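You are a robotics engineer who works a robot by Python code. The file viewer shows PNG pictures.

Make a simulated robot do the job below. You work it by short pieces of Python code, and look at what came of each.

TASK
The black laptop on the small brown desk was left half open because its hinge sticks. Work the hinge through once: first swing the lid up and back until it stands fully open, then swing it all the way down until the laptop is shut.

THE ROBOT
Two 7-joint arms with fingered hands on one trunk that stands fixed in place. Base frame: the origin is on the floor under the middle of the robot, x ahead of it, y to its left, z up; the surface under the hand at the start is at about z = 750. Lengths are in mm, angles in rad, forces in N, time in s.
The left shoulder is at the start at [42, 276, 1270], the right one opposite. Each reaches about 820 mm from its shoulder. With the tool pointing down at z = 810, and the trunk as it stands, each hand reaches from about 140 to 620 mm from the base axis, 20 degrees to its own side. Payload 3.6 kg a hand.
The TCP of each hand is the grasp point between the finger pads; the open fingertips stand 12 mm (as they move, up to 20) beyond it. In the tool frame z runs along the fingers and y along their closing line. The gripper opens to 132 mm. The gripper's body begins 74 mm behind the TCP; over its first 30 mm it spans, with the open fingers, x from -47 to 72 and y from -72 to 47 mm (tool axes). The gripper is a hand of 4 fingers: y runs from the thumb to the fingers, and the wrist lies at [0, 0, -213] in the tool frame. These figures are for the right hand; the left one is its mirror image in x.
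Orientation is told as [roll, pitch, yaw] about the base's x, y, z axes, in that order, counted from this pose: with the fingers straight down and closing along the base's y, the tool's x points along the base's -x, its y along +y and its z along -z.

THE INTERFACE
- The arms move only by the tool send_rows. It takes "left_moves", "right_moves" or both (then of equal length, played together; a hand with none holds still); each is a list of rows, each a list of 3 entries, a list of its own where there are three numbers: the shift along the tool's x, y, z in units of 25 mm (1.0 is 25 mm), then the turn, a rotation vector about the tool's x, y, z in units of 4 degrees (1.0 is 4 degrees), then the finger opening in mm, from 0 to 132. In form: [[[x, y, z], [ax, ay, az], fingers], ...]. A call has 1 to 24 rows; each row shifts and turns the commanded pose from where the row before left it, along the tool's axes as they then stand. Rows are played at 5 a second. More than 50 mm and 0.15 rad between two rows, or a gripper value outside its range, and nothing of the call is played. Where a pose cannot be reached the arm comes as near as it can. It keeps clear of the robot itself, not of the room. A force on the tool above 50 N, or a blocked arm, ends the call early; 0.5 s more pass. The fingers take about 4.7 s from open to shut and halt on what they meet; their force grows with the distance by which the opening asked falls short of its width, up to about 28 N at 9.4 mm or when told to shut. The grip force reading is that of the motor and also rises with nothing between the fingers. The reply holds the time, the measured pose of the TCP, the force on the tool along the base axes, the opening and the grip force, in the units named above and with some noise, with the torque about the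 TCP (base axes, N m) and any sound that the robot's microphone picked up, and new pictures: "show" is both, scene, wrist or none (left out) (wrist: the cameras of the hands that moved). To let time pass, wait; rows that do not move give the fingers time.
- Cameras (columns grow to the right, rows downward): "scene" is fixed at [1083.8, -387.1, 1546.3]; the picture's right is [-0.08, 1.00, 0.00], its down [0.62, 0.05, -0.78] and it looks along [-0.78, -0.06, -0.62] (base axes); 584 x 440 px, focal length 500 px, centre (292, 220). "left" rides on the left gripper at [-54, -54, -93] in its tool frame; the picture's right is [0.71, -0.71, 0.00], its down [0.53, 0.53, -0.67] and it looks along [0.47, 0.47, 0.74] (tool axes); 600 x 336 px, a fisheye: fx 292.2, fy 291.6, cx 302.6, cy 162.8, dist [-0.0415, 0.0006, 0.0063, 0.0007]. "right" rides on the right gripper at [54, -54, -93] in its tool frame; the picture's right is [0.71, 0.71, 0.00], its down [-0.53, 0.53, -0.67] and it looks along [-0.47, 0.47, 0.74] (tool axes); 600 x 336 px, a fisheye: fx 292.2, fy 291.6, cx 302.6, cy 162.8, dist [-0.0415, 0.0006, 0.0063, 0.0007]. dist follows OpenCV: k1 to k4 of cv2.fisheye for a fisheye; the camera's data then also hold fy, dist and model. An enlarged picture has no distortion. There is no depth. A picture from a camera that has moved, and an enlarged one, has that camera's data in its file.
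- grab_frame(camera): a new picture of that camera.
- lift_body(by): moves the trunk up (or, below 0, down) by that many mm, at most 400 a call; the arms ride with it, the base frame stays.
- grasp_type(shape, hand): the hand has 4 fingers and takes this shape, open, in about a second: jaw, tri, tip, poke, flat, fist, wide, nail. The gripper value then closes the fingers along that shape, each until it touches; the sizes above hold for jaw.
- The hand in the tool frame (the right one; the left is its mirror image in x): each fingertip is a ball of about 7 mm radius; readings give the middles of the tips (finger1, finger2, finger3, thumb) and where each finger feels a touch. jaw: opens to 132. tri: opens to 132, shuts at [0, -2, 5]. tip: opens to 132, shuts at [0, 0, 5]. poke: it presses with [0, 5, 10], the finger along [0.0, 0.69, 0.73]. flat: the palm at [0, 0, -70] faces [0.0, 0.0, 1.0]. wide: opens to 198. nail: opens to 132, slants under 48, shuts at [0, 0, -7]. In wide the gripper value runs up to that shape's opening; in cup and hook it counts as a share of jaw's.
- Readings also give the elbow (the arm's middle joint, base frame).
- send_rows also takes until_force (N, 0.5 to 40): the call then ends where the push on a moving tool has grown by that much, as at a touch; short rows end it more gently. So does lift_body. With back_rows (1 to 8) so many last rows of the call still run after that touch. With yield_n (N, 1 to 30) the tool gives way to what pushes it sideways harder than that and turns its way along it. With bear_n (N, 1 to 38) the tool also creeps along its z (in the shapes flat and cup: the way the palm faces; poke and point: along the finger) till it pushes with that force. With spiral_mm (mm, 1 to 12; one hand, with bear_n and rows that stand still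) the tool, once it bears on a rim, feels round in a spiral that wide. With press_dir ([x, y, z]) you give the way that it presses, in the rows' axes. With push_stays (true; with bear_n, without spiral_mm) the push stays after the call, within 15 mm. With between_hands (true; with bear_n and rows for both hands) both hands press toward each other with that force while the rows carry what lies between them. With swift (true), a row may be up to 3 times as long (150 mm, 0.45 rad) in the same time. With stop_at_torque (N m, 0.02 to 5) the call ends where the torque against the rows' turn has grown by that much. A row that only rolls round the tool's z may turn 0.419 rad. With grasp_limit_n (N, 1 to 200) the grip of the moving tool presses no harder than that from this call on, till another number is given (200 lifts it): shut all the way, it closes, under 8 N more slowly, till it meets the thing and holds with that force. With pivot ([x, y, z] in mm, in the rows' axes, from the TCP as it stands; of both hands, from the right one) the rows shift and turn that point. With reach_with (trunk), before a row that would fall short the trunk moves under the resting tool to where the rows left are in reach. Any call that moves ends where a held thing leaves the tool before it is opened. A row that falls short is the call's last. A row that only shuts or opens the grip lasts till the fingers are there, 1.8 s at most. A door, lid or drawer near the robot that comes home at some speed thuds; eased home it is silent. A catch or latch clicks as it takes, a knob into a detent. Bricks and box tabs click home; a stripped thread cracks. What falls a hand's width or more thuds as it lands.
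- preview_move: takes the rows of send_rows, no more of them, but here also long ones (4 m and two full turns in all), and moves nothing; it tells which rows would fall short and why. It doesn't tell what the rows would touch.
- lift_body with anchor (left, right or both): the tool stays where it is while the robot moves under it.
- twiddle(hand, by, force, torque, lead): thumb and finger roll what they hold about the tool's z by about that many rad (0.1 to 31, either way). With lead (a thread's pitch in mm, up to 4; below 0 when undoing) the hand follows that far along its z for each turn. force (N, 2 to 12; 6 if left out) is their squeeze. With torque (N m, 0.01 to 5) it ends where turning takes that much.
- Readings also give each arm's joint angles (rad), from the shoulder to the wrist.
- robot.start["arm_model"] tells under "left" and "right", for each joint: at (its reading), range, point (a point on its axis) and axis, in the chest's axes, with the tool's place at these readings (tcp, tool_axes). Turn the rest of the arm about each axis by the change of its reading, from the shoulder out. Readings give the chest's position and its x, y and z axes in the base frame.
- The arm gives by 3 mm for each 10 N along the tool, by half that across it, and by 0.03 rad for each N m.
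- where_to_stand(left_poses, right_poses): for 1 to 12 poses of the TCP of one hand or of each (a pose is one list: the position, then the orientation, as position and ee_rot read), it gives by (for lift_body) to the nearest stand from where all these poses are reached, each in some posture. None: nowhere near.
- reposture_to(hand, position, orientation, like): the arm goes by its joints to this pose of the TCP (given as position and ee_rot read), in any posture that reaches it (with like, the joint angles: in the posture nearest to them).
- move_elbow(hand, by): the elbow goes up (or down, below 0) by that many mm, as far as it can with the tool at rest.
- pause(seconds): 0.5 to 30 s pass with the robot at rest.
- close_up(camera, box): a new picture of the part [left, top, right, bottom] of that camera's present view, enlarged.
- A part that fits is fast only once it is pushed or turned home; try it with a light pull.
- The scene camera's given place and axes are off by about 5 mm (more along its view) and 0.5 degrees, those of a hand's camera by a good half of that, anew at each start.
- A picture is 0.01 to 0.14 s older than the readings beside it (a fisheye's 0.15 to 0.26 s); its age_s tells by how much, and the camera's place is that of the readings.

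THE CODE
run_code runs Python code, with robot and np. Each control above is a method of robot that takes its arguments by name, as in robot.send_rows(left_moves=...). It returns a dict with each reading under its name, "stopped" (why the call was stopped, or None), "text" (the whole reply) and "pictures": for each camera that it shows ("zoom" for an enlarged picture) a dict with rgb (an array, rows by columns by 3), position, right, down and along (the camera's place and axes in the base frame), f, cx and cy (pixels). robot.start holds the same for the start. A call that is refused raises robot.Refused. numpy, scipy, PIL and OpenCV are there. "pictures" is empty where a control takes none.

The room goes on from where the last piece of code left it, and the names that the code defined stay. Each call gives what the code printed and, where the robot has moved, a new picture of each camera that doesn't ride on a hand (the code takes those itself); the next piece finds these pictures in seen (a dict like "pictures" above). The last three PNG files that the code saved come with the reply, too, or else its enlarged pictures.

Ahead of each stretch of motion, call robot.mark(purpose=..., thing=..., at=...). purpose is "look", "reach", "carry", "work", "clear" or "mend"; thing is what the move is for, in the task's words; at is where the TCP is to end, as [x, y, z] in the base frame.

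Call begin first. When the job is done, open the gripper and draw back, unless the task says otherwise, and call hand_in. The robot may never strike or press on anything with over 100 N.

Request:
begin()

```text
The code runs in /workdir/runs/start0.
clock: 0.0
left_position: [349.7, -57.8, 1107.9]
left_ee_rot: [0.0, 0.0, -0.002]
left_force: [0.7, 0.4, -0.1]
left_ft_torque: [-0.02, 0.0, 0.04]
left_gripper_width: 131.8
left_finger_force: 0.0
left_shape: jaw
left_fingertips: [[-73.6, 0.7, 4.5], [0.0, 73.0, 4.9], [73.7, -0.1, 5.1], [0.0, -73.0, 4.7]]
left_joint angles: [1.66, 0.274, -1.196, 1.621, -1.496, 1.639, 0.106]
left_elbow: [349.7, 230.6, 1293.4]
right_position: [284.5, -436.4, 1206.6]
right_ee_rot: [-0.001, 0.0, 0.001]
right_force: [0.2, 0.1, 1.0]
right_ft_torque: [0.01, 0.02, 0.0]
right_gripper_width: 131.7
right_finger_force: 0.0
right_shape: jaw
right_fingertips: [[72.9, -0.6, 4.6], [0.2, 71.5, 5.8], [-71.3, -0.2, 3.8], [0.3, -72.7, 5.9]]
right_joint angles: [0.326, 2.393, -0.267, 2.131, -0.808, 1.295, 1.869]
right_elbow: [7.5, -499.8, 1474.5]
trunk travel left (down, up): [-525.0, 151.0]
chest position: [2.3, 0.6, 1253.2]
chest axes: [[1.0, -0.0004, -0.0073], [0.0004, 1.0, 0.0001], [0.0073, -0.0001, 1.0]]
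at 0 s; pictures: scene
```

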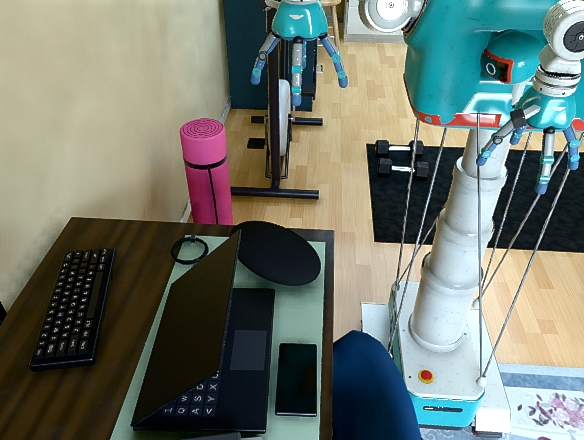

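```python
from PIL import Image
import json
print(robot.start.keys())
print(robot.start['arm_model'])
s=robot.grab_frame(camera='scene')
p=s['pictures']['scene']
print({k:v for k,v in p.items() if k!='rgb'})
Image.fromarray(p['rgb']).resize((1168,880),Image.LANCZOS).save('scene.png')
for c in ['left','right']:
    r=robot.grab_frame(camera=c)
    q=r['pictures'][c]
    print({k:v for k,v in q.items() if k!='rgb'})
    Image.fromarray(q['rgb']).resize((1200,672),Image.LANCZOS).save(c+'.png')
```

```text
dict_keys(['stopped', 'text', 'clock', 'left_position', 'left_ee_rot', 'left_force', 'left_ft_torque', 'left_gripper_width', 'left_finger_force', 'left_shape', 'left_fingertips', 'left_joint angles', 'left_elbow', 'right_position', 'right_ee_rot', 'right_force', 'right_ft_torque', 'right_gripper_width', 'right_finger_force', 'right_shape', 'right_fingertips', 'right_joint angles', 'right_elbow', 'trunk travel left (down, up)', 'chest position', 'chest axes', 'pictures', 'arm_model'])
{'left': {'at': [1.65981, 0.27471, -1.19573, 1.62176, -1.4961, 1.63921, 0.10629], 'range': [[-1.15192, 2.96706], [-0.40143, 2.56563], [-2.56563, 2.56563], [0.03491, 2.51327], [-2.86234, 2.86234], [-2.00713, 2.00713], [-3.00197, 3.00197]], 'point': [[19.2, 214.7, -4.5], [39.2, 276.2, 16.4], [132.4, 271.5, 23.7], [348.2, 231.4, 42.8], [367.3, 137.1, 51.5], [346.4, -57.2, 64.7], [346.8, -57.2, 9.7]], 'axis': [[0.0002, -0.9554, -0.2955], [-0.0894, -0.2943, 0.9515], [-0.9957, 0.0504, -0.078], [0.074, -0.0759, -0.9944], [0.1068, 0.992, -0.0677], [0.9943, -0.1066, 0.0071], [-0.0072, 0.0002, 1.0]], 'slides': [False, False, False, False, False, False, False], 'tcp': [347.9, -57.2, -148.2], 'tool_axes': [[-1.0, 0.0005, -0.0072], [0.0005, 1.0, -0.0001], [0.0072, -0.0002, -1.0]]}, 'right': {'at': [0.32725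, 2.39232, -0.26616, 2.1307, -0.80756, 1.29451, 1.86977], 'range': [[-1.15192, 2.96706], [-0.40143, 2.56563], [-2.56563, 2.56563], [0.03491, 2.51327], [-2.86234, 2.86234], [-2.00713, 2.00713], [-3.00197, 3.00197]], 'point': [[19.2, -214.5, -4.5], [25.7, -282.2, -3.5], [10.6, -346.7, 62.7], [4.4, -500.0, 220.9], [100.6, -492.4, 215.8], [281.0, -436.9, 163.7], [281.4, -436.9, 108.7]], 'axis': [[-0.0002, -0.9553, 0.2956], [-0.9468, -0.095, -0.3076], [-0.1606, -0.6888, 0.7069], [-0.0201, 0.7183, 0.6954], [0.9214, 0.2833, -0.266], [-0.2944, 0.9557, -0.0017], [0.0072, 0.0004, -1.0]], 'slides': [False, False, False, False, False, False, False], 'tcp': [282.6, -436.8, -49.2], 'tool_axes': [[-1.0, 0.0002, -0.0072], [0.0002, 1.0, 0.0004], [0.0072, 0.0004, -1.0]]}}
{'position': array([1083.8, -387.1, 1546.3]), 'right': array([-0.0767,  0.9971,  0.    ]), 'down': array([ 0.6223,  0.0479, -0.7813]), 'along': array([-0.779 , -0.06  , -0.6242]), 'f': 499.6, 'cx': 292.0, 'cy': 220.0, 'age_s': 0.02}
{'position': array([ 404.6, -112. , 1199.2]), 'right': array([-7.077e-01, -7.066e-01,  6.000e-04]), 'down': array([-0.5253,  0.5267,  0.6683]), 'along': array([-0.4724,  0.4726, -0.744 ]), 'f': 292.2, 'cx': 302.6, 'cy': 162.8, 'fy': 291.6, 'dist': array([-0.0415,  0.0006,  0.0063,  0.0007]), 'model': 'fisheye', 'age_s': 0.214}
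{'position': array([ 231.9, -491.6, 1298.3]), 'right': array([-0.7073,  0.7069,  0.0011]), 'down': array([0.526 , 0.5251, 0.669 ]), 'along': array([ 0.4723,  0.4738, -0.7433]), 'f': 292.2, 'cx': 302.6, 'cy': 162.8, 'fy': 291.6, 'dist': array([-0.0415,  0.0006,  0.0063,  0.0007]), 'model': 'fisheye', 'age_s': 0.232}
at 0 s; pictures: scene.png, left.png, right.png
```

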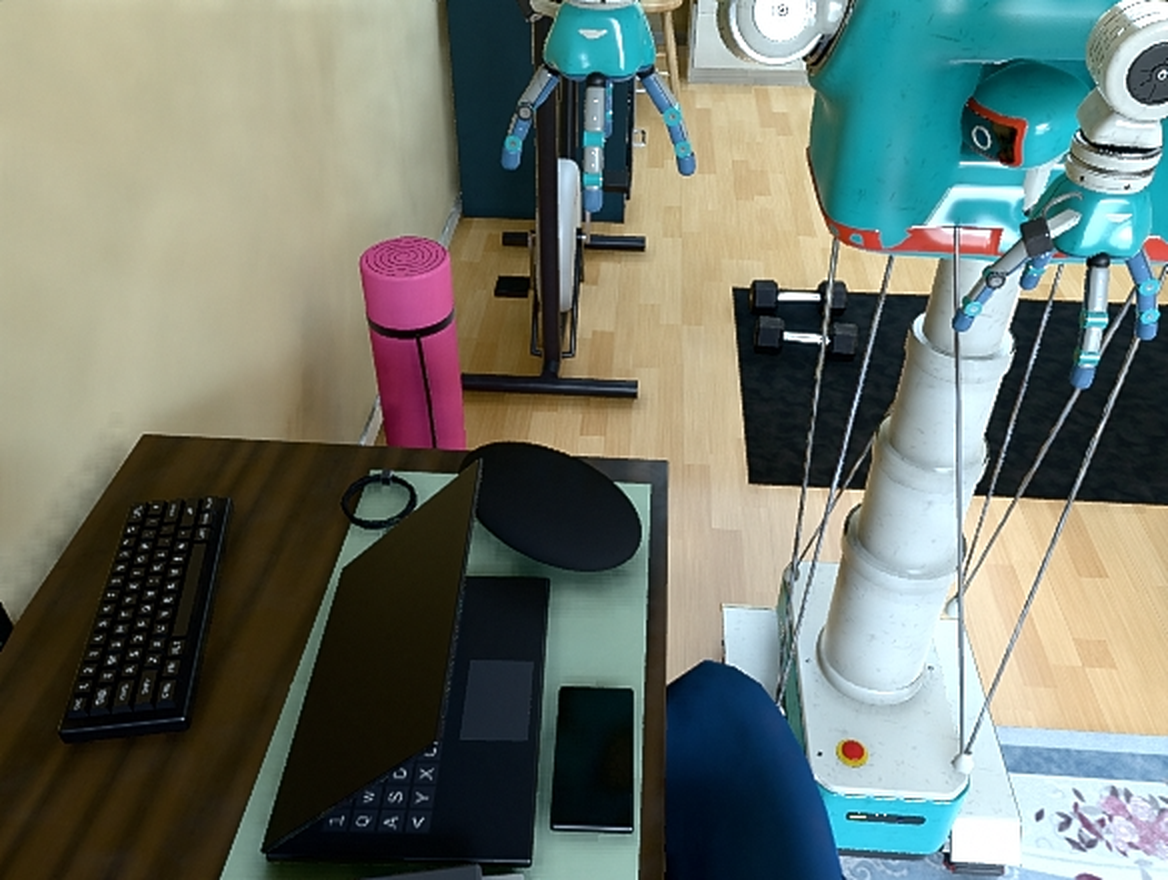

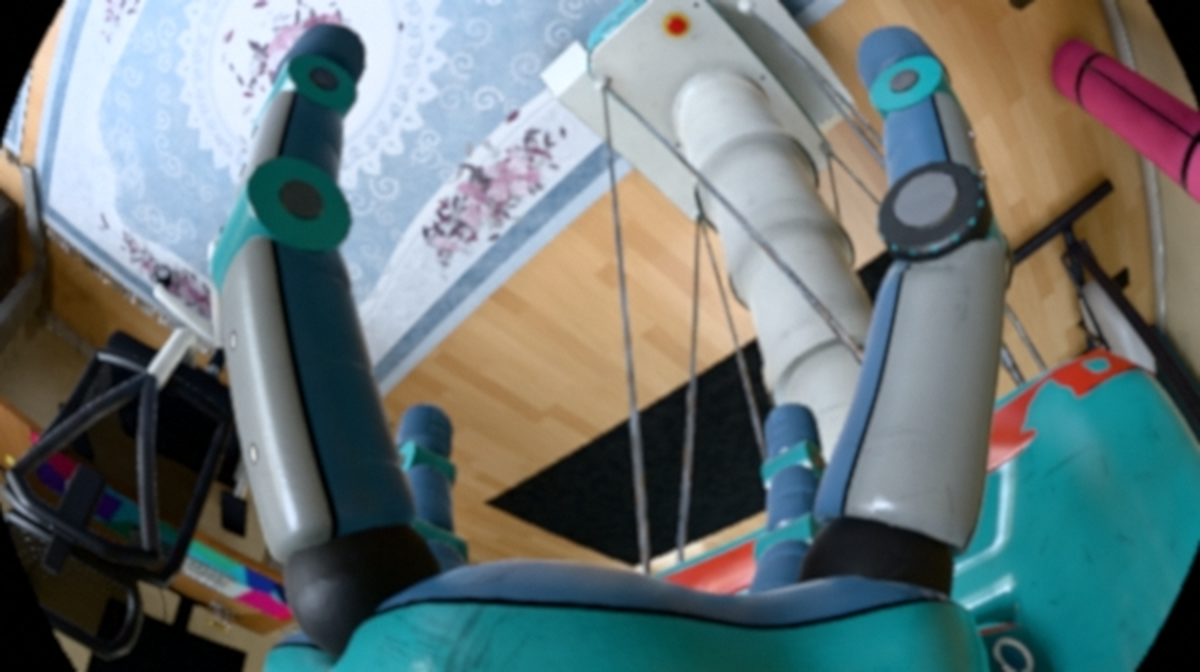

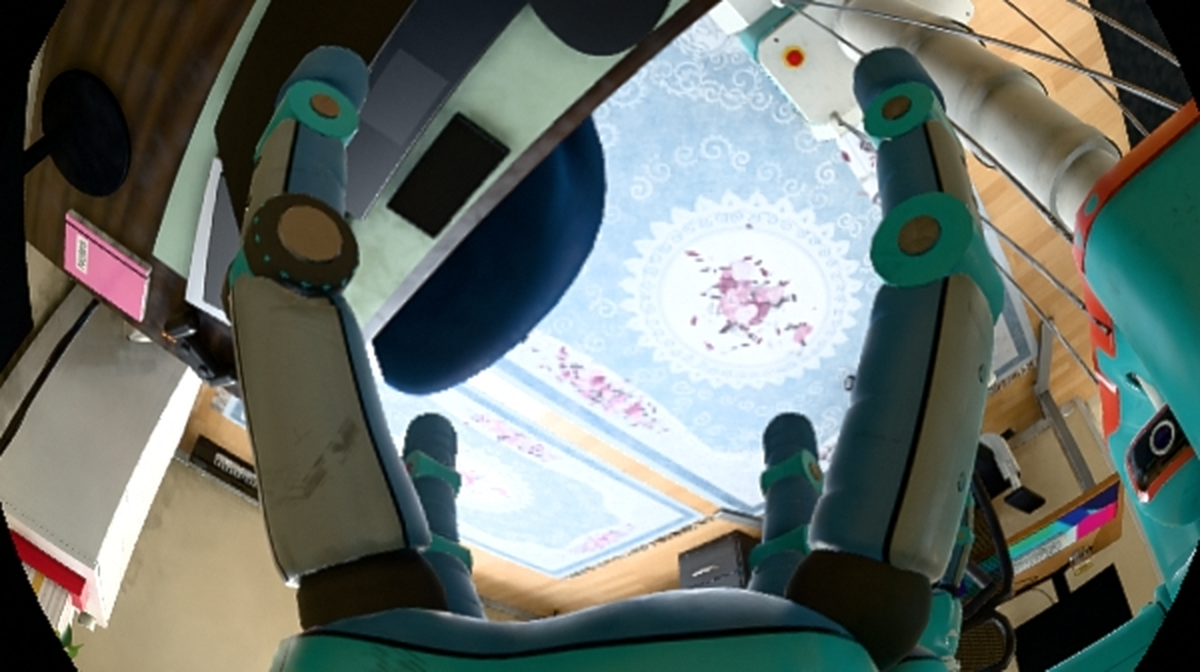

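```python
def zoom(cam,box,name,gamma=0.55):
    r=robot.close_up(camera=cam,box=box)
    q=r['pictures']['zoom']
    im=(255*(q['rgb']/255.)**gamma).astype(np.uint8)
    Image.fromarray(im).save(name)
    print(name,q['rgb'].shape,{k:v for k,v in q.items() if k!='rgb'})
    return q
z1=zoom('scene',[110,200,350,440],'z1.png')
z2=zoom('scene',[120,350,280,440],'z2.png')
z3=zoom('right',[60,0,320,180],'z3.png')
```

```text
z1.png (440, 584, 3) {'position': array([1083.8, -387.1, 1546.3]), 'right': array([-0.0767,  0.9971,  0.    ]), 'down': array([ 0.6223,  0.0479, -0.7813]), 'along': array([-0.779 , -0.06  , -0.6242]), 'f': 915.9, 'cx': 405.7, 'cy': 36.7, 'age_s': 0.02}
z2.png (440, 584, 3) {'position': array([1083.8, -387.1, 1546.3]), 'right': array([-0.0767,  0.9971,  0.    ]), 'down': array([ 0.6223,  0.0479, -0.7813]), 'along': array([-0.779 , -0.06  , -0.6242]), 'f': 1823.4, 'cx': 627.8, 'cy': -363.0, 'age_s': 0.02}
z3.png (600, 600, 3) {'position': array([ 231.9, -491.6, 1298.3]), 'right': array([-0.7073,  0.7069,  0.0011]), 'down': array([0.526 , 0.5251, 0.669 ]), 'along': array([ 0.4723,  0.4738, -0.7433]), 'f': 407.6, 'cx': 572.2, 'cy': 475.6, 'age_s': 0.232}
at 0 s; pictures: z1.png, z2.png, z3.png
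```

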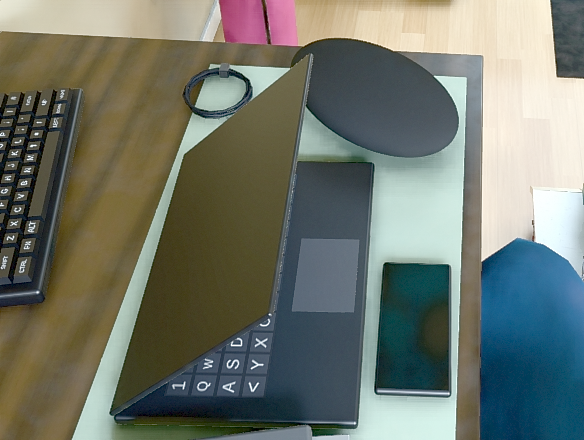

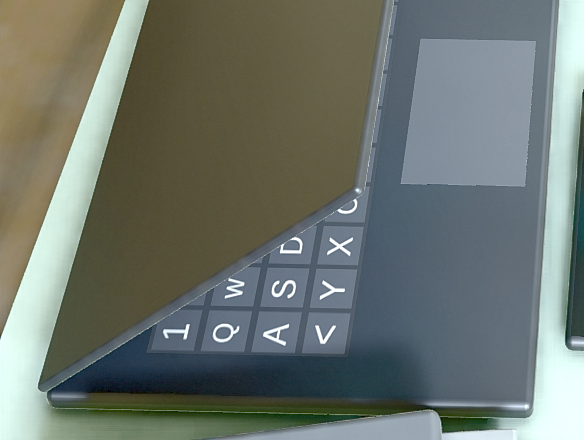

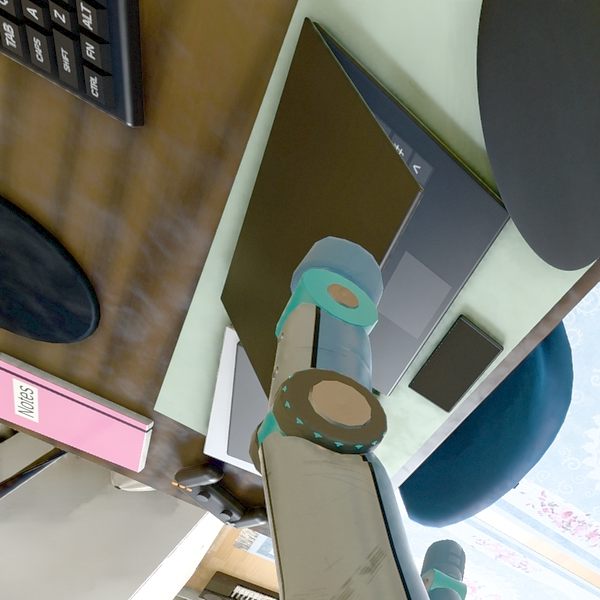

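```python
np.set_printoptions(precision=1,suppress=True,linewidth=150)
def ray(q,u,v):
    d=np.array(q['along'])+np.array(q['right'])*(u-q['cx'])/q['f']+np.array(q['down'])*(v-q['cy'])/q['f']
    return np.array(q['position'],float),d/np.linalg.norm(d)
def tri(*rs):
    A=np.zeros((3,3));b=np.zeros(3)
    for o,d in rs:
        M=np.eye(3)-np.outer(d,d);A+=M;b+=M@o
    P=np.linalg.solve(A,b)
    return P,[round(float(np.linalg.norm(np.cross(P-o,d))),1) for o,d in rs]
def onz(q,u,v,z):
    o,d=ray(q,u,v);return o+d*(z-o[2])/d[2]
def proj(q,P):
    d=np.array(P)-q['position'];z=d@q['along']
    return np.array([q['cx']+q['f']*(d@q['right'])/z,q['cy']+q['f']*(d@q['down'])/z])
for n,a,b in [('A',(311,55),(421,187)),('B',(184,155),(307,17)),('C',(110,413),(221,298)),('E',(374,163),(509,217)),('F',(358,423),(385,397)),('ph1',(384,263),(462,314)),('ph2',(450,264),(503,347)),('ph3',(451,392),(449,411)),('ph4',(376,390),(409,385)),('tp1',(301,239),(405,251)),('tp2',(359,240),(451,288)),('tp3',(355,313),(420,339))]:
    print(n,*tri(ray(z1,*a),ray(z3,*b)))
z4=zoom('right',[0,0,160,170],'z4.png')
z5=zoom('right',[130,0,330,60],'z5.png')
z6=zoom('scene',[0,200,240,440],'z6.png')
```

```text
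A [ 344.1 -543.1  922.2] [2.0, 2.0]
B [ 353.4 -700.7  766.2] [3.7, 3.7]
C [ 672.1 -682.9  764.8] [3.5, 3.5]
E [ 345.7 -479.2  764.2] [1.8, 1.8]
F [ 661.1 -462.4  759.9] [0.3, 0.3]
ph1 [ 478.2 -454.1  752.9] [2.8, 2.8]
ph2 [ 475.1 -385.7  754.2] [1.3, 1.3]
ph3 [ 619.7 -379.1  751.8] [1.3, 1.3]
ph4 [ 623.1 -448.4  751.9] [2.1, 2.1]
tp1 [ 460.4 -545.3  761.3] [2.8, 2.8]
tp2 [ 457.  -483.   761.7] [2.6, 2.6]
tp3 [ 545.2 -476.1  757.8] [3.4, 3.4]
z4.png (600, 600, 3) {'position': array([ 231.9, -491.6, 1298.3]), 'right': array([-0.7,  0.7,  0. ]), 'down': array([0.5, 0.5, 0.7]), 'along': array([ 0.5,  0.5, -0.7]), 'f': 274.2, 'cx': 587.8, 'cy': 587.8, 'age_s': 0.232}
z5.png (600, 600, 3) {'position': array([ 231.9, -491.6, 1298.3]), 'right': array([-0.7,  0.7,  0. ]), 'down': array([0.5, 0.5, 0.7]), 'along': array([ 0.5,  0.5, -0.7]), 'f': 659.7, 'cx': 529.1, 'cy': 672.6, 'age_s': 0.232}
z6.png (440, 584, 3) {'position': array([1083.8, -387.1, 1546.3]), 'right': array([-0.1,  1. ,  0. ]), 'down': array([ 0.6,  0. , -0.8]), 'along': array([-0.8, -0.1, -0.6]), 'f': 915.9, 'cx': 535.3, 'cy': 36.7, 'age_s': 0.02}
at 0 s; pictures: z4.png, z5.png, z6.png
```

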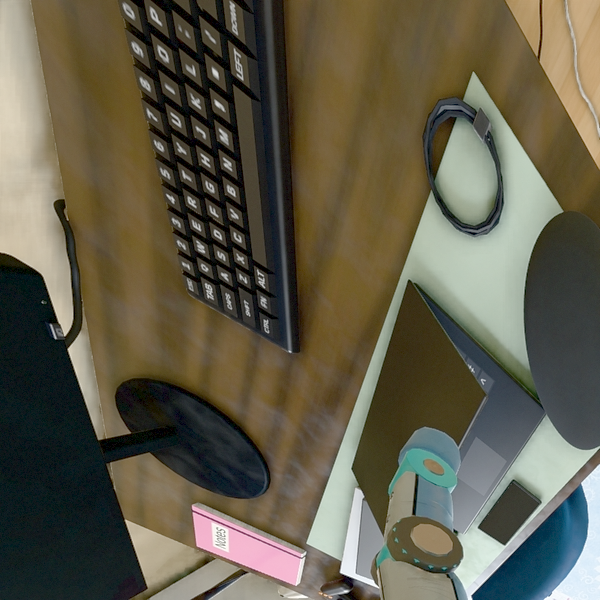

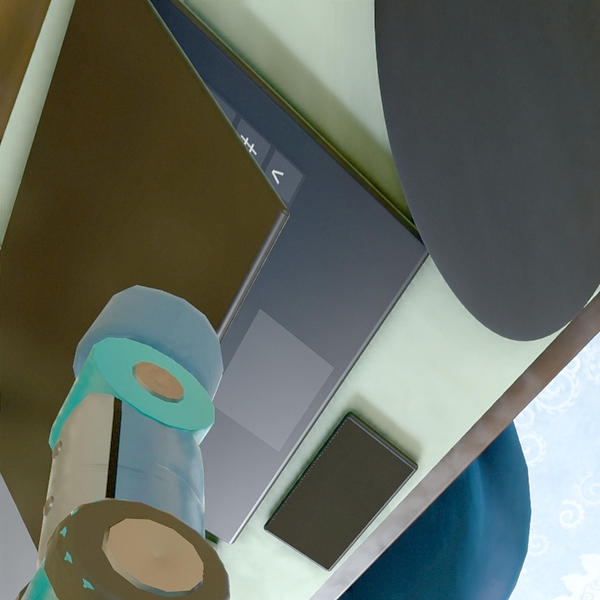

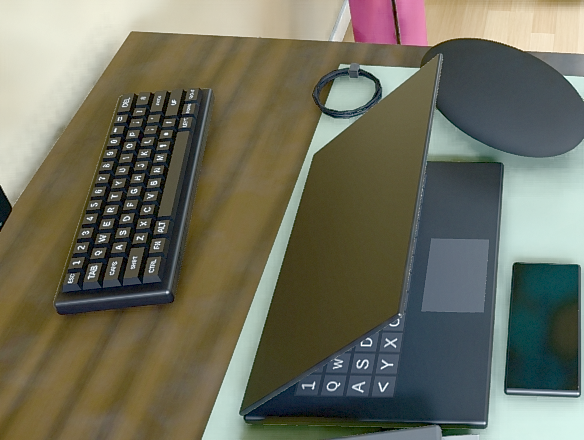

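```python
def zoom(cam,box,name,gamma=0.55,sc=1):
    r=robot.close_up(camera=cam,box=box)
    q=r['pictures']['zoom']
    im=(255*(q['rgb']/255.)**gamma).astype(np.uint8)
    if name:
        I=Image.fromarray(im)
        if sc!=1: I=I.resize((int(I.width*sc),int(I.height*sc)),Image.LANCZOS)
        I.save(name)
    return q
za=zoom('scene',[120,390,186,440],'za.png',sc=2)
zb=zoom('scene',[200,205,330,300],'zb.png',sc=2)
zc=zoom('scene',[225,0,375,113],'zc.png',gamma=0.9,sc=2)
print('monitor base',onz(z4,195,435,755),onz(z4,120,385,755),onz(z4,265,490,755))
print('kbd',onz(z6,172,300,750),onz(z6,213,92,750),onz(z6,57,313,750),onz(z4,298,351,750))
print('cable',onz(z6,348,92,750),onz(z4,465,165,750))
print('desk',onz(z6,132,32,745),onz(z1,482,56,745),onz(z3,153,410,745))
print('yoga',onz(p,203,128,610),onz(p,203,128,700))
print('oval',[onz(z1,*uv,780) for uv in [(293,62),(335,38),(458,120),(415,157)]])
for z in (850,950,1050,1150): print('mon corner',z,onz(z4,40,270,z),onz(z4,147,585,z),onz(z4,102,450,z))
```

```text
monitor base [ 811.5 -895.8  755. ] [ 797.1 -982.6  755. ] [ 849.3 -793.1  755. ]
kbd [ 549.4 -801.5  750. ] [ 236.4 -871.   750. ] [ 573.3 -911.5  750. ] [ 549.4 -793.   750. ]
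cable [ 223.  -696.7  750. ] [ 225.1 -693.1  750. ]
desk [  116.8 -1032.2   745. ] [ 117.9 -357.   745. ] [ 956.  -710.9  745. ]
yoga [-631.5 -867.5  610. ] [-466.6 -821.3  700. ]
oval [array([ 191. , -602.3,  780. ]), array([ 137.5, -554.9,  780. ]), array([ 282.8, -385.7,  780. ]), array([ 347.8, -433.1,  780. ])]
mon corner 850 [ 607.9 -947.6  850. ] [1188.2 -889.9  850. ] [ 837.6 -923.8  850. ]
mon corner 950 [ 524.1 -845.9  950. ] [ 974.9 -801.   950. ] [ 702.5 -827.4  950. ]
mon corner 1050 [ 440.2 -744.2 1050. ] [ 761.6 -712.2 1050. ] [ 567.4 -731.  1050. ]
mon corner 1150 [ 356.3 -642.5 1150. ] [ 548.3 -623.3 1150. ] [ 432.3 -634.6 1150. ]
at 0 s; pictures: za.png, zb.png, zc.png
```

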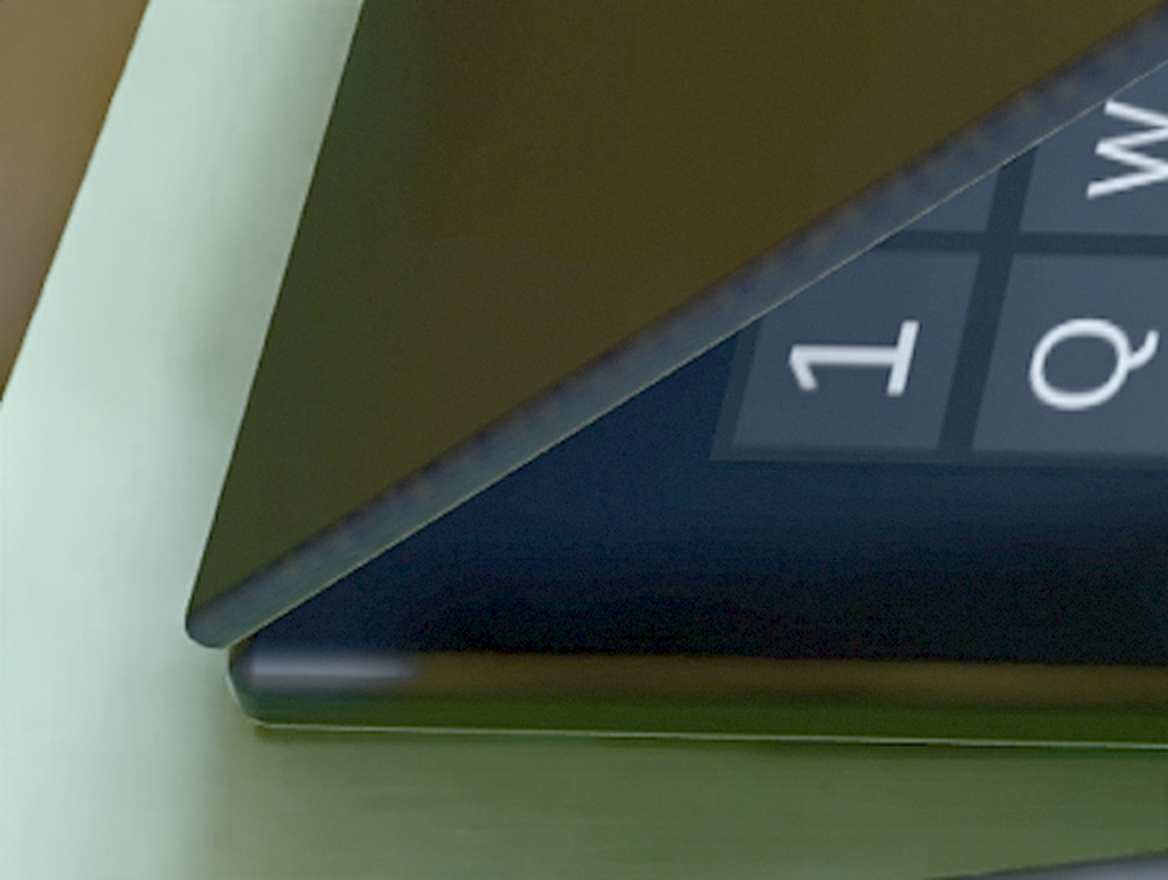

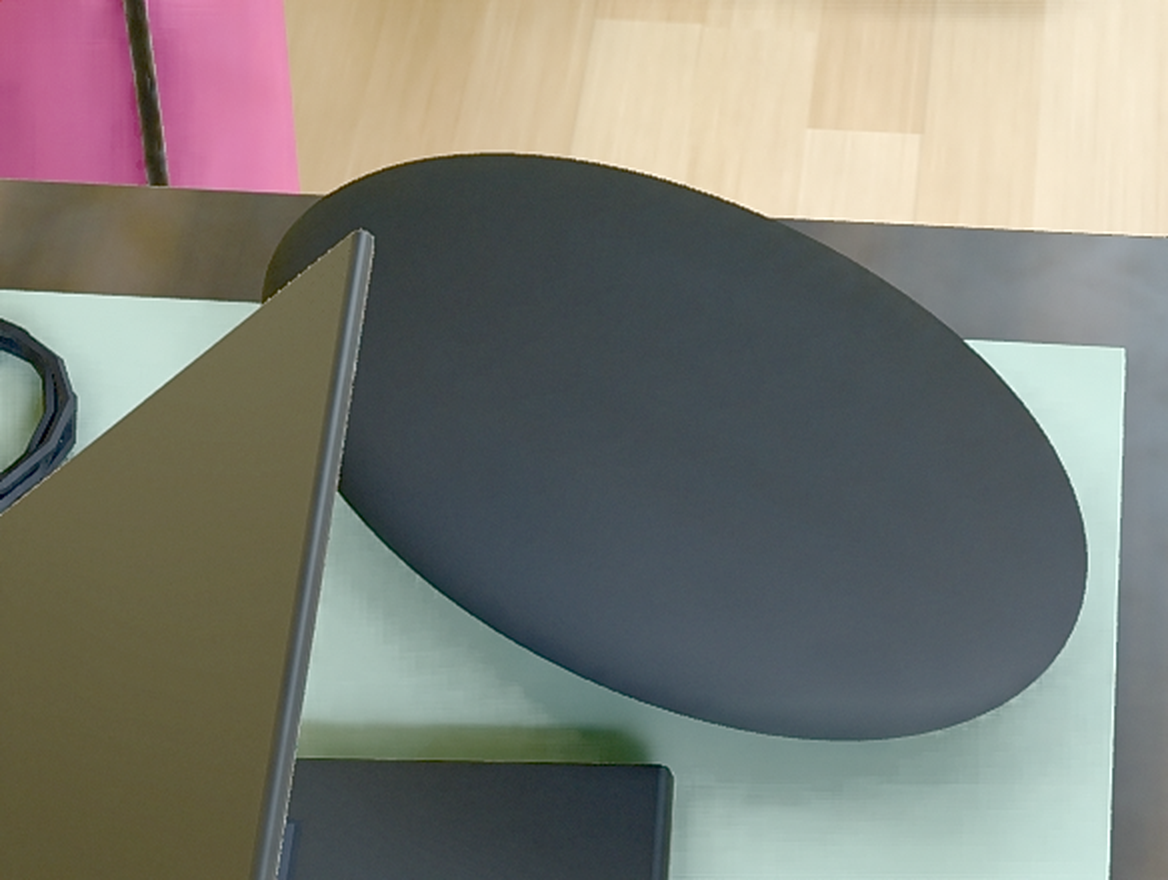

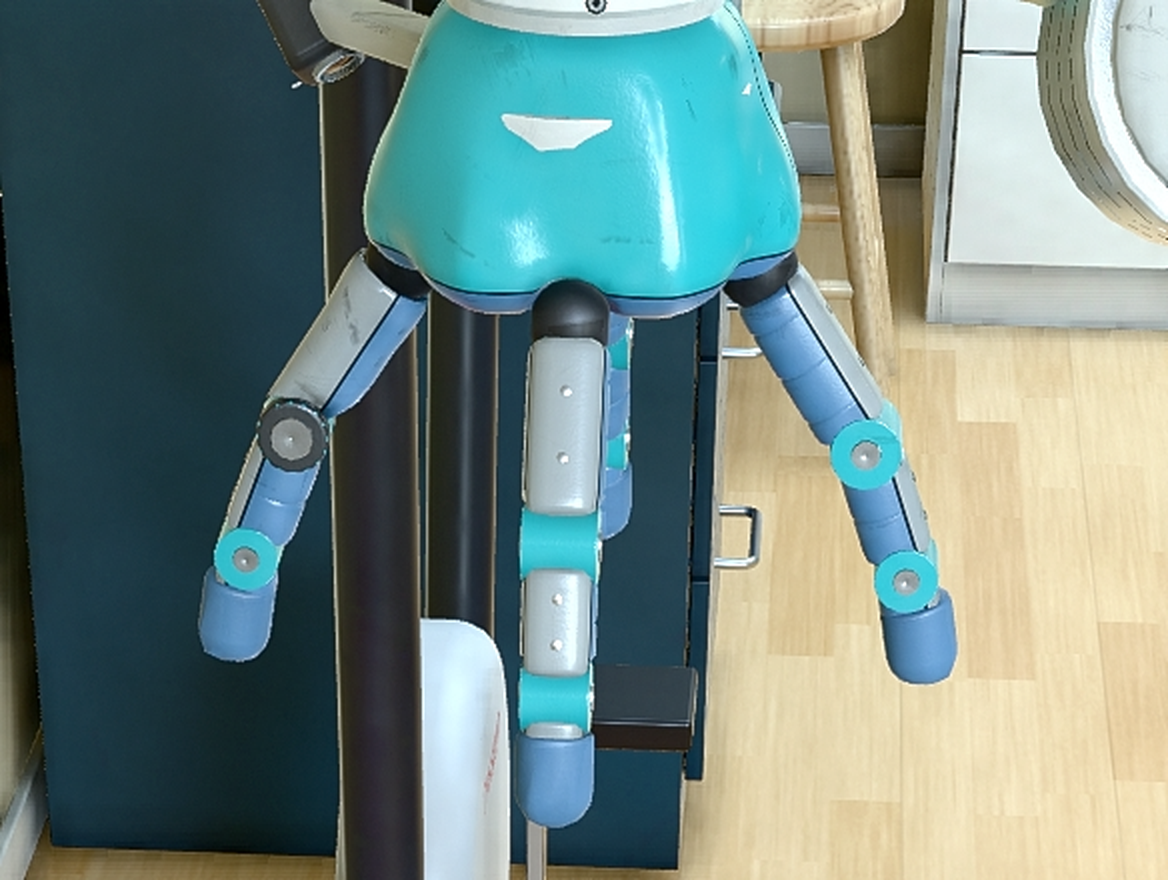

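```python
from scipy.spatial.transform import Rotation as Rot
from scipy.optimize import least_squares
R0=np.diag([-1.,1,-1])
def Rof(e): return Rot.from_euler('xyz',e).as_matrix()@R0
def eof(R): return Rot.from_matrix(R@R0.T).as_euler('xyz')
st=robot.start
Rr=Rof(st['right_ee_rot']);Pr=np.array(st['right_position'])
for t in st['right_fingertips']: print('tip',proj(zc,Pr+Rr@np.array(t))*2)
zd=zoom('scene',[460,100,584,200],'zd.png',gamma=0.9,sc=2)
Rl=Rof(st['left_ee_rot']);Pl=np.array(st['left_position'])
for t in st['left_fingertips']: print('ltip',proj(zd,Pl+Rl@np.array(t))*2)
# oval
rs=[ray(zb,u/2,v/2) for u,v in [(263,290),(320,195),(400,163),(500,153),(620,168),(775,218),(965,340),(1060,460),(1087,570),(1040,680),(950,728),(850,740),(700,720),(550,660),(420,575),(342,492)]]
rs+=[ray(z5,u,v) for u,v in [(375,5),(379,90),(397,180),(427,252),(470,315),(530,341),(575,325)]]
rs+=[ray(z4,u,v) for u,v in [(570,211),(540,240),(525,300),(527,370),(555,430),(590,449)]]
def f(x):
    c=x[:3];Rz=Rot.from_euler('z',x[6]).as_matrix();S=1/x[3:6]
    out=[]
    for o,d in rs:
        oo=S*(Rz.T@(o-c));dd=S*(Rz.T@d);dd/=np.linalg.norm(dd)
        out.append((np.linalg.norm(np.cross(oo,dd))-1)*60)
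    out.append((c[2]-x[5]-747)*0.5)
    return out
sol=least_squares(f,[240,-490,780,70,120,30,-0.5]);print(sol.x,np.array(f(sol.x)))
print('monitor corner',tri(ray(z6,10,208),ray(z4,42,275)))
```

```text
tip [595.8 515.9]
tip [909.5 660.6]
tip [554.3 785.7]
tip [244.4 639.5]
ltip [762.  775.6]
ltip [1037.8  570.1]
ltip [534.4 359.6]
ltip [243.9 536.6]
[ 251.4 -490.3  785.7   73.5  125.    39.4   -0.7] [ 2.   2.1  0.9 -0.  -0.7 -0.5 -0.  -0.4 -1.2 -1.1 -0.7 -0.4  0.4  0.6  1.   0.5 -1.3 -0.6 -0.1 -1.  -0.2  0.4  3.1 -0.7 -3.  -2.2  2.8 -0.2 -0.1
 -0.3]
monitor corner (array([ 570.2, -900.9,  902.6]), [5.2, 5.2])
at 0 s; pictures: zd.png
```

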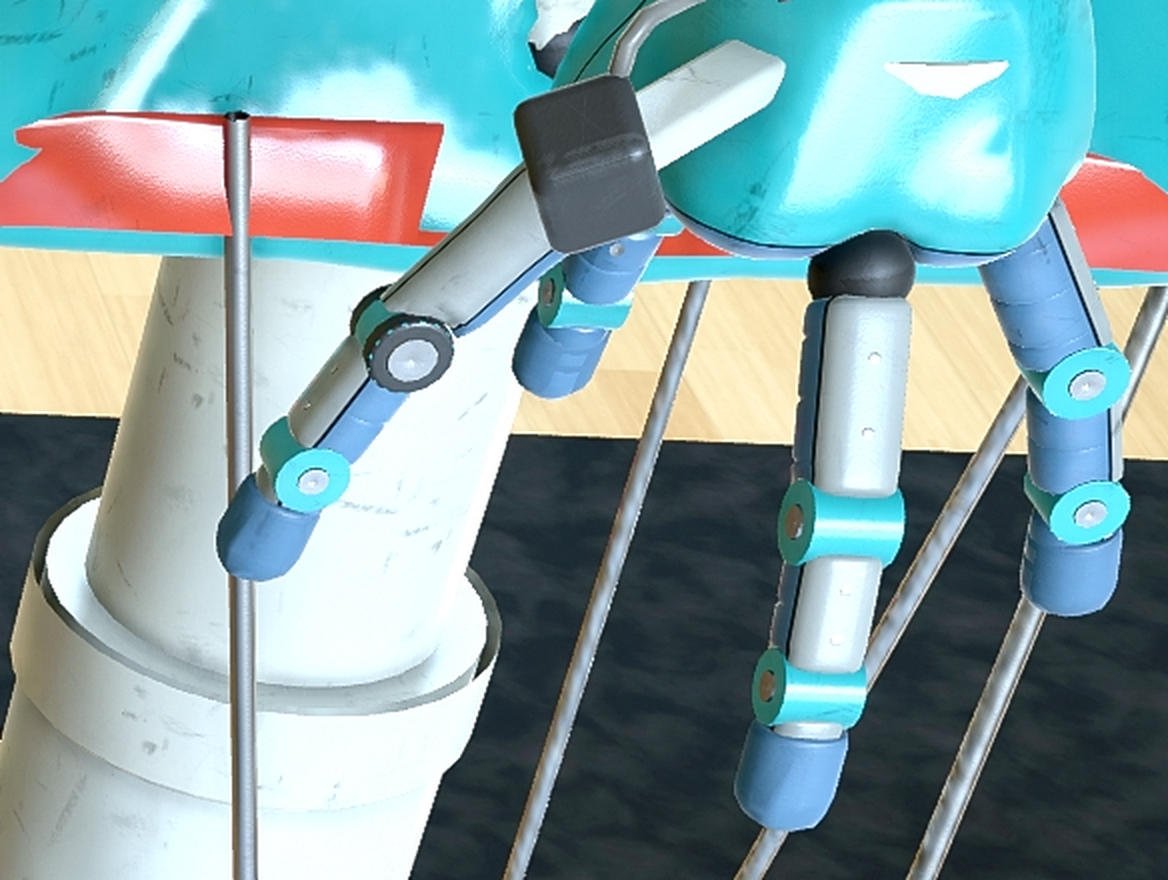

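```python
am=st['arm_model']['right']
AT=np.array(am['at']);RG=np.array(am['range']);PT=np.array(am['point']);AX=np.array(am['axis']);AX/=np.linalg.norm(AX,axis=1)[:,None]
CA=np.array(st['chest axes']).T;CP0=np.array(st['chest position'])
def fk(q,dz=0,pts=False):
    R=np.eye(3);t=np.zeros(3);J=[]
    for i in range(7):
        J.append(R@PT[i]+t)
        Ri=Rot.from_rotvec(AX[i]*(q[i]-AT[i])).as_matrix()
        t=t+R@(PT[i]-Ri@PT[i]);R=R@Ri
    cp=CP0+[0,0,dz]
    P=cp+CA@(R@np.array(am['tcp'])+t);Rt=CA@R@np.array(am['tool_axes']).T
    if pts: return P,Rt,np.array([cp+CA@j for j in J])
    return P,Rt
def ik(P,R,q0,dz,w=1.0):
    mid=RG.mean(1);hw=(RG[:,1]-RG[:,0])/2
    def f(q):
        p_,R_=fk(q,dz)
        return np.r_[p_-P,300*Rot.from_matrix(R_@R.T).as_rotvec(),w*(q-q0),0.3*((q-mid)/hw)**3]
    s=least_squares(f,np.clip(q0,RG[:,0]+1e-3,RG[:,1]-1e-3),bounds=(RG[:,0],RG[:,1]),max_nfev=40)
    return s.x,np.linalg.norm(s.fun[:6])
psi=np.radians(3.1)
a=np.array([np.cos(psi),np.sin(psi),0]);b=np.array([-np.sin(psi),np.cos(psi),0]);up=np.array([0,0,1.])
H=np.array([354,-697,762.])
def rn(th):
    t=np.radians(th);return b*np.cos(t)+up*np.sin(t),-b*np.sin(t)+up*np.cos(t)
def pose(th,rad=195,dep=14,phi=0,gam=0,cam=180):
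    # phi: tilt in lid plane toward the hinge; gam: tilt out of plane (toward -n); cam: camera direction, angle from r about a
    r,n=rn(th)
    c=np.cos(np.radians(cam))*r+np.sin(np.radians(cam))*n;e=np.cross(a,c)
    R=np.c_[(c+e)/2**.5,(e-c)/2**.5,a]
    R=Rot.from_rotvec(-n*np.radians(phi)).as_matrix()@Rot.from_rotvec(r*np.radians(gam)).as_matrix()@R
    return H+rad*r+dep*a,R
def interp(P0,Ra,P1,Rb,s):
    return P0+(P1-P0)*s,Ra@Rot.from_rotvec(Rot.from_matrix(Ra.T@Rb).as_rotvec()*s).as_matrix()
np.set_printoptions(precision=2,suppress=True,linewidth=170)
for cam in (180,90):
  for dz in (-200,):
    print('cam',cam,'dz',dz)
    q=AT.copy();P0,Ra=fk(q,dz);P1,Rb=pose(45,dep=-40,phi=15,cam=cam)
    print('turn',np.degrees(np.linalg.norm(Rot.from_matrix(Ra.T@Rb).as_rotvec())),Rb[:,2])
    for s in np.linspace(0.1,1,10):
        q,e=ik(*interp(P0,Ra,P1,Rb,s),q,dz);print(round(s,1),q,round(e,1),fk(q,dz,1)[2][[3,5]].round().ravel())
    for th in range(45,151,15):
        s=(th-45)/90
        q,e=ik(*pose(th,phi=15-10*s,gam=-15*s,cam=cam),q,dz);print(th,q,round(e,1),fk(q,dz,1)[2][[3,5]].round().ravel())
```

```text
cam 180 dz -200
turn 79.69100266767775 [ 0.97 -0.13 -0.18]
0.1 [ 0.5   2.44 -0.48  2.22 -0.88  1.12  1.85] 0.0 [ -19. -496. 1274.  257. -447. 1203.]
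0.2 [ 0.62  2.49 -0.67  2.31 -0.95  0.94  1.84] 0.0 [ -44. -490. 1273.  231. -456. 1186.]
0.3 [ 0.7   2.54 -0.84  2.39 -1.05  0.74  1.84] 0.0 [ -64. -483. 1271.  205. -466. 1166.]
0.4 [ 0.8   2.57 -1.03  2.45 -1.23  0.56  1.89] 0.0 [ -82. -484. 1261.  182. -476. 1142.]
0.5 [ 0.95  2.57 -1.27  2.5  -1.52  0.43  2.03] 0.0 [-101. -493. 1240.  160. -485. 1115.]
0.6 [ 1.05  2.57 -1.49  2.51 -1.94  0.28  2.29] 1.4 [-113. -499. 1222.  142. -496. 1084.]
0.7 [ 1.23  2.57 -1.77  2.51 -2.6   0.23  2.76] 0.1 [-129. -509. 1190.  125. -504. 1051.]
0.8 [ 1.52  2.57 -2.06  2.45 -2.86  0.23  2.86] 13.0 [-138. -522. 1140.  125. -516. 1021.]
0.9 [ 1.72  2.57 -2.22  2.35 -2.86  0.18  2.77] 39.4 [-136. -531. 1105.  135. -538. 1003.]
1.0 [ 1.86  2.57 -2.33  2.21 -2.86  0.05  2.71] 67.3 [-129. -537. 1080.  142. -568.  985.]
45 [ 2.12  2.57 -2.5   2.19 -2.86  0.17  2.63] 43.2 [-108. -547. 1041.  173. -554.  975.]
60 [ 1.77  2.43 -2.37  2.14 -1.33 -0.33  1.48] 0.1 [ -99. -553. 1107.  154. -578.  969.]
75 [ 1.53  2.34 -2.18  1.98 -1.71 -0.41  2.27] 0.0 [ -77. -556. 1142.  156. -628.  987.]
90 [ 1.35  2.24 -2.08  1.77 -1.91 -0.55  2.84] 0.0 [ -48. -562. 1158.  159. -680.  994.]
105 [ 0.47  2.11 -1.47  1.65 -1.58 -0.81  3.  ] 25.8 [  13. -565. 1182.  163. -705.  978.]
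120 [ 1.59  2.12 -2.38  1.61 -1.55 -0.55  3.  ] 73.1 [ -14. -576. 1138.  178. -699.  959.]
135 [ 2.16  2.34 -2.57  1.58 -1.52 -0.06  3.  ] 108.7 [ -53. -573. 1077.  188. -700.  980.]
150 [ 2.97  2.57 -2.57  0.76 -0.93  0.93  2.01] 49.2 [  16. -565.  980.  149. -821.  956.]
cam 90 dz -200
turn 109.92689634521898 [ 0.97 -0.13 -0.18]
0.1 [ 0.43  2.41 -0.36  2.24 -0.97  1.19  1.84] 0.0 [  -7. -498. 1273.  264. -426. 1202.]
0.2 [ 0.52  2.44 -0.47  2.35 -1.15  1.07  1.82] 0.0 [ -22. -495. 1273.  243. -419. 1185.]
0.3 [ 0.59  2.48 -0.6   2.46 -1.38  0.94  1.83] 0.0 [ -38. -491. 1274.  219. -416. 1163.]
0.4 [ 0.52  2.57 -0.68  2.51 -1.61  0.71  1.85] 9.1 [ -39. -470. 1291.  204. -424. 1142.]
0.5 [ 0.49  2.57 -0.8   2.51 -1.94  0.56  1.92] 26.8 [ -36. -472. 1290.  196. -444. 1119.]
0.6 [ 0.42  2.57 -0.96  2.51 -2.64  0.42  2.34] 37.0 [ -27. -474. 1291.  178. -469. 1087.]
0.7 [ 1.81  2.57 -2.11  2.51 -2.51  0.7   1.36] 34.6 [-131. -536. 1095.  150. -489. 1043.]
0.8 [ 1.7   2.57 -2.16  2.51 -2.86  0.53  1.52] 24.9 [-136. -531. 1108.  137. -492. 1020.]
0.9 [ 1.77  2.57 -2.22  2.42 -2.86  0.38  1.35] 49.4 [-133. -534. 1097.  143. -516. 1012.]
1.0 [ 1.86  2.57 -2.33  2.21 -2.86  0.05  1.14] 67.3 [-129. -537. 1080.  142. -568.  985.]
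45 [ 2.12  2.57 -2.5   2.19 -2.86  0.17  1.06] 43.2 [-108. -547. 1041.  173. -554.  975.]
60 [ 2.06  2.57 -2.41  2.09 -2.86  0.03  1.35] 19.8 [-114. -545. 1051.  165. -589.  984.]
75 [ 2.02  2.54 -2.38  1.96 -2.68 -0.12  1.46] 0.0 [-112. -547. 1060.  156. -628.  987.]
90 [ 1.92  2.4  -2.36  1.75 -2.53 -0.32  1.69] 0.0 [ -85. -560. 1093.  159. -680.  994.]
105 [ 1.86  2.25 -2.44  1.5  -2.4  -0.52  1.94] 0.0 [ -46. -573. 1115.  162. -730.  989.]
120 [ 1.62  1.97 -2.57  1.22 -2.04 -0.83  2.13] 0.0 [  27. -581. 1137.  166. -777.  975.]
135 [ 1.16  1.71 -2.5   0.9  -1.75 -1.1   2.5 ] 0.0 [  94. -584. 1103.  169. -819.  951.]
150 [ 0.71  1.46 -2.36  0.42 -1.6  -1.21  3.  ] 5.1 [ 112. -582. 1018.  173. -848.  921.]
at 0 s; pictures: none, as the robot has not moved
```

```python
rng=np.random.default_rng(0)
def rod(ax,t):
    K=np.array([[0,-ax[2],ax[1]],[ax[2],0,-ax[0]],[-ax[1],ax[0],0]]);return np.eye(3)+np.sin(t)*K+(1-np.cos(t))*K@K
TA=np.array(am['tool_axes']).T;TC=np.array(am['tcp'])
def fk(q,dz=0,pts=False):
    R=np.eye(3);t=np.zeros(3);J=[]
    for i in range(7):
        if pts:J.append(R@PT[i]+t)
        Ri=rod(AX[i],q[i]-AT[i])
        t=t+R@(PT[i]-Ri@PT[i]);R=R@Ri
    cp=CP0+[0,0,dz]
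    P=cp+CA@(R@TC+t);Rt=CA@R@TA
    if pts: return P,Rt,np.array([cp+CA@j for j in J])
    return P,Rt
def sols(P,R,dz,n=30):
    out=[]
    for i in range(n):
        q0=RG[:,0]+rng.random(7)*(RG[:,1]-RG[:,0])
        q,e=ik(P,R,q0,dz,w=0.3)
        if e<0.5: out.append(q)
    return sorted(out,key=lambda q:fk(q,dz,1)[2][3][2])
for dz in (-200,):
  for nm,(P,R) in [('45',pose(45,phi=30,gam=0)),('135',pose(135,phi=15,gam=-15))]:
    print(dz,nm,P,R[:,2])
    for q in sols(P,R,dz,24): print(q,fk(q,dz,1)[2][[3,5]].round().ravel())
```

```text
-200 45 [ 360.52 -558.56  899.89] [ 0.88 -0.31 -0.35]
[-0.04  0.26  0.86  2.41 -2.54  1.35  1.36] [  24. -384.  752.  172. -493.  975.]
[-0.05  0.26  0.86  2.41 -2.54  1.35  1.36] [  23. -385.  752.  172. -493.  975.]
[-0.11  0.32  0.82  2.41 -2.53  1.29  1.45] [   2. -402.  759.  172. -493.  975.]
[-0.38  0.64  0.65  2.39 -2.57  1.04  1.85] [ -73. -479.  823.  172. -493.  975.]
[-0.38  0.65  0.64  2.39  0.57 -1.03 -1.28] [ -74. -480.  824.  172. -493.  975.]
[-0.41  0.68  0.63  2.39  0.56 -1.01 -1.24] [ -80. -487.  833.  172. -493.  975.]
[ 0.92 -0.07  1.69  2.43 -2.86  1.87  0.35] [ 274. -252.  852.  172. -493.  975.]
[-0.48  0.78  0.6   2.39 -2.62  0.95  2.03] [ -92. -506.  858.  172. -493.  975.]
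[ 1.04 -0.05  1.8   2.43  0.21 -1.91 -2.92] [ 296. -249.  881.  172. -493.  975.]
[-0.58  0.91  0.57  2.38  0.45 -0.86 -0.91] [-105. -530.  900.  172. -493.  975.]
[ 1.38  0.09  2.09  2.42 -0.02 -1.94  2.95] [ 342. -259.  979.  172. -493.  975.]
[ 1.75  0.4   2.38  2.4   2.81  1.84 -0.75] [ 349. -313. 1117.  172. -493.  975.]
[ 0.57  2.18 -1.38  2.43 -0.49 -0.84  0.81] [   1. -555. 1200.  172. -493.  975.]
[ 2.    0.7   2.52  2.39 -0.52 -1.66  2.01] [ 306. -378. 1204.  172. -493.  975.]
[ 2.92  1.57  2.35  2.34  2.52  1.   -2.08] [  63. -542. 1239.  172. -493.  975.]
-200 135 [ 375.44 -833.93  899.89] [ 0.93  0.04 -0.36]
[ 0.28  1.1   1.13  0.67  1.29 -1.41 -1.3 ] [  94. -568.  941.  177. -843.  976.]
[ 0.41  1.06  1.34  0.68 -2.15  1.52  1.79] [ 117. -562.  942.  177. -843.  976.]
[ 0.13  1.17  0.85  0.66 -1.48  1.27  1.85] [  67. -577.  951.  177. -843.  976.]
[ 0.03  1.25  0.61  0.66 -1.15  1.16  1.82] [  50. -583.  967.  177. -843.  976.]
[-0.01  1.29  0.51  0.65  2.14 -1.12 -1.35] [  45. -586.  975.  177. -843.  976.]
[-0.09  1.42  0.15  0.65 -0.53  1.02  1.67] [  37. -592. 1004.  177. -843.  976.]
[-0.09  1.45  0.08  0.65 -0.42  1.01  1.64] [  36. -592. 1010.  177. -843.  976.]
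[1.   1.19 2.36 0.66 2.69 1.65 1.32] [ 178. -558. 1023.  177. -843.  976.]
[-0.09  1.52 -0.15  0.65 -0.16  0.98  1.55] [  38. -594. 1025.  177. -843.  976.]
[ 1.09  1.26  2.56  0.66 -0.72 -1.6  -1.9 ] [ 174. -561. 1042.  177. -843.  976.]
[1.09 1.27 2.57 0.66 2.41 1.6  1.24] [ 173. -562. 1043.  177. -843.  976.]
[ 0.3   1.69 -1.16  0.67  0.61  1.03  1.29] [  63. -593. 1066.  177. -843.  976.]
[ 0.64  1.7  -1.72  0.68  0.85  1.09  1.21] [  79. -590. 1076.  177. -843.  976.]
[ 0.65  1.7  -1.73  0.68 -2.28 -1.09 -1.93] [  79. -590. 1077.  177. -843.  976.]
[ 0.7   1.7  -1.82  0.67  0.9   1.1   1.2 ] [  82. -589. 1078.  177. -843.  976.]
[ 0.84  1.68 -2.04  0.67 -2.14 -1.13 -1.96] [  90. -588. 1081.  177. -843.  976.]
[ 0.94  1.67 -2.23  0.67  1.09  1.16  1.16] [  97. -586. 1082.  177. -843.  976.]
at 0 s; pictures: none, as the robot has not moved
```

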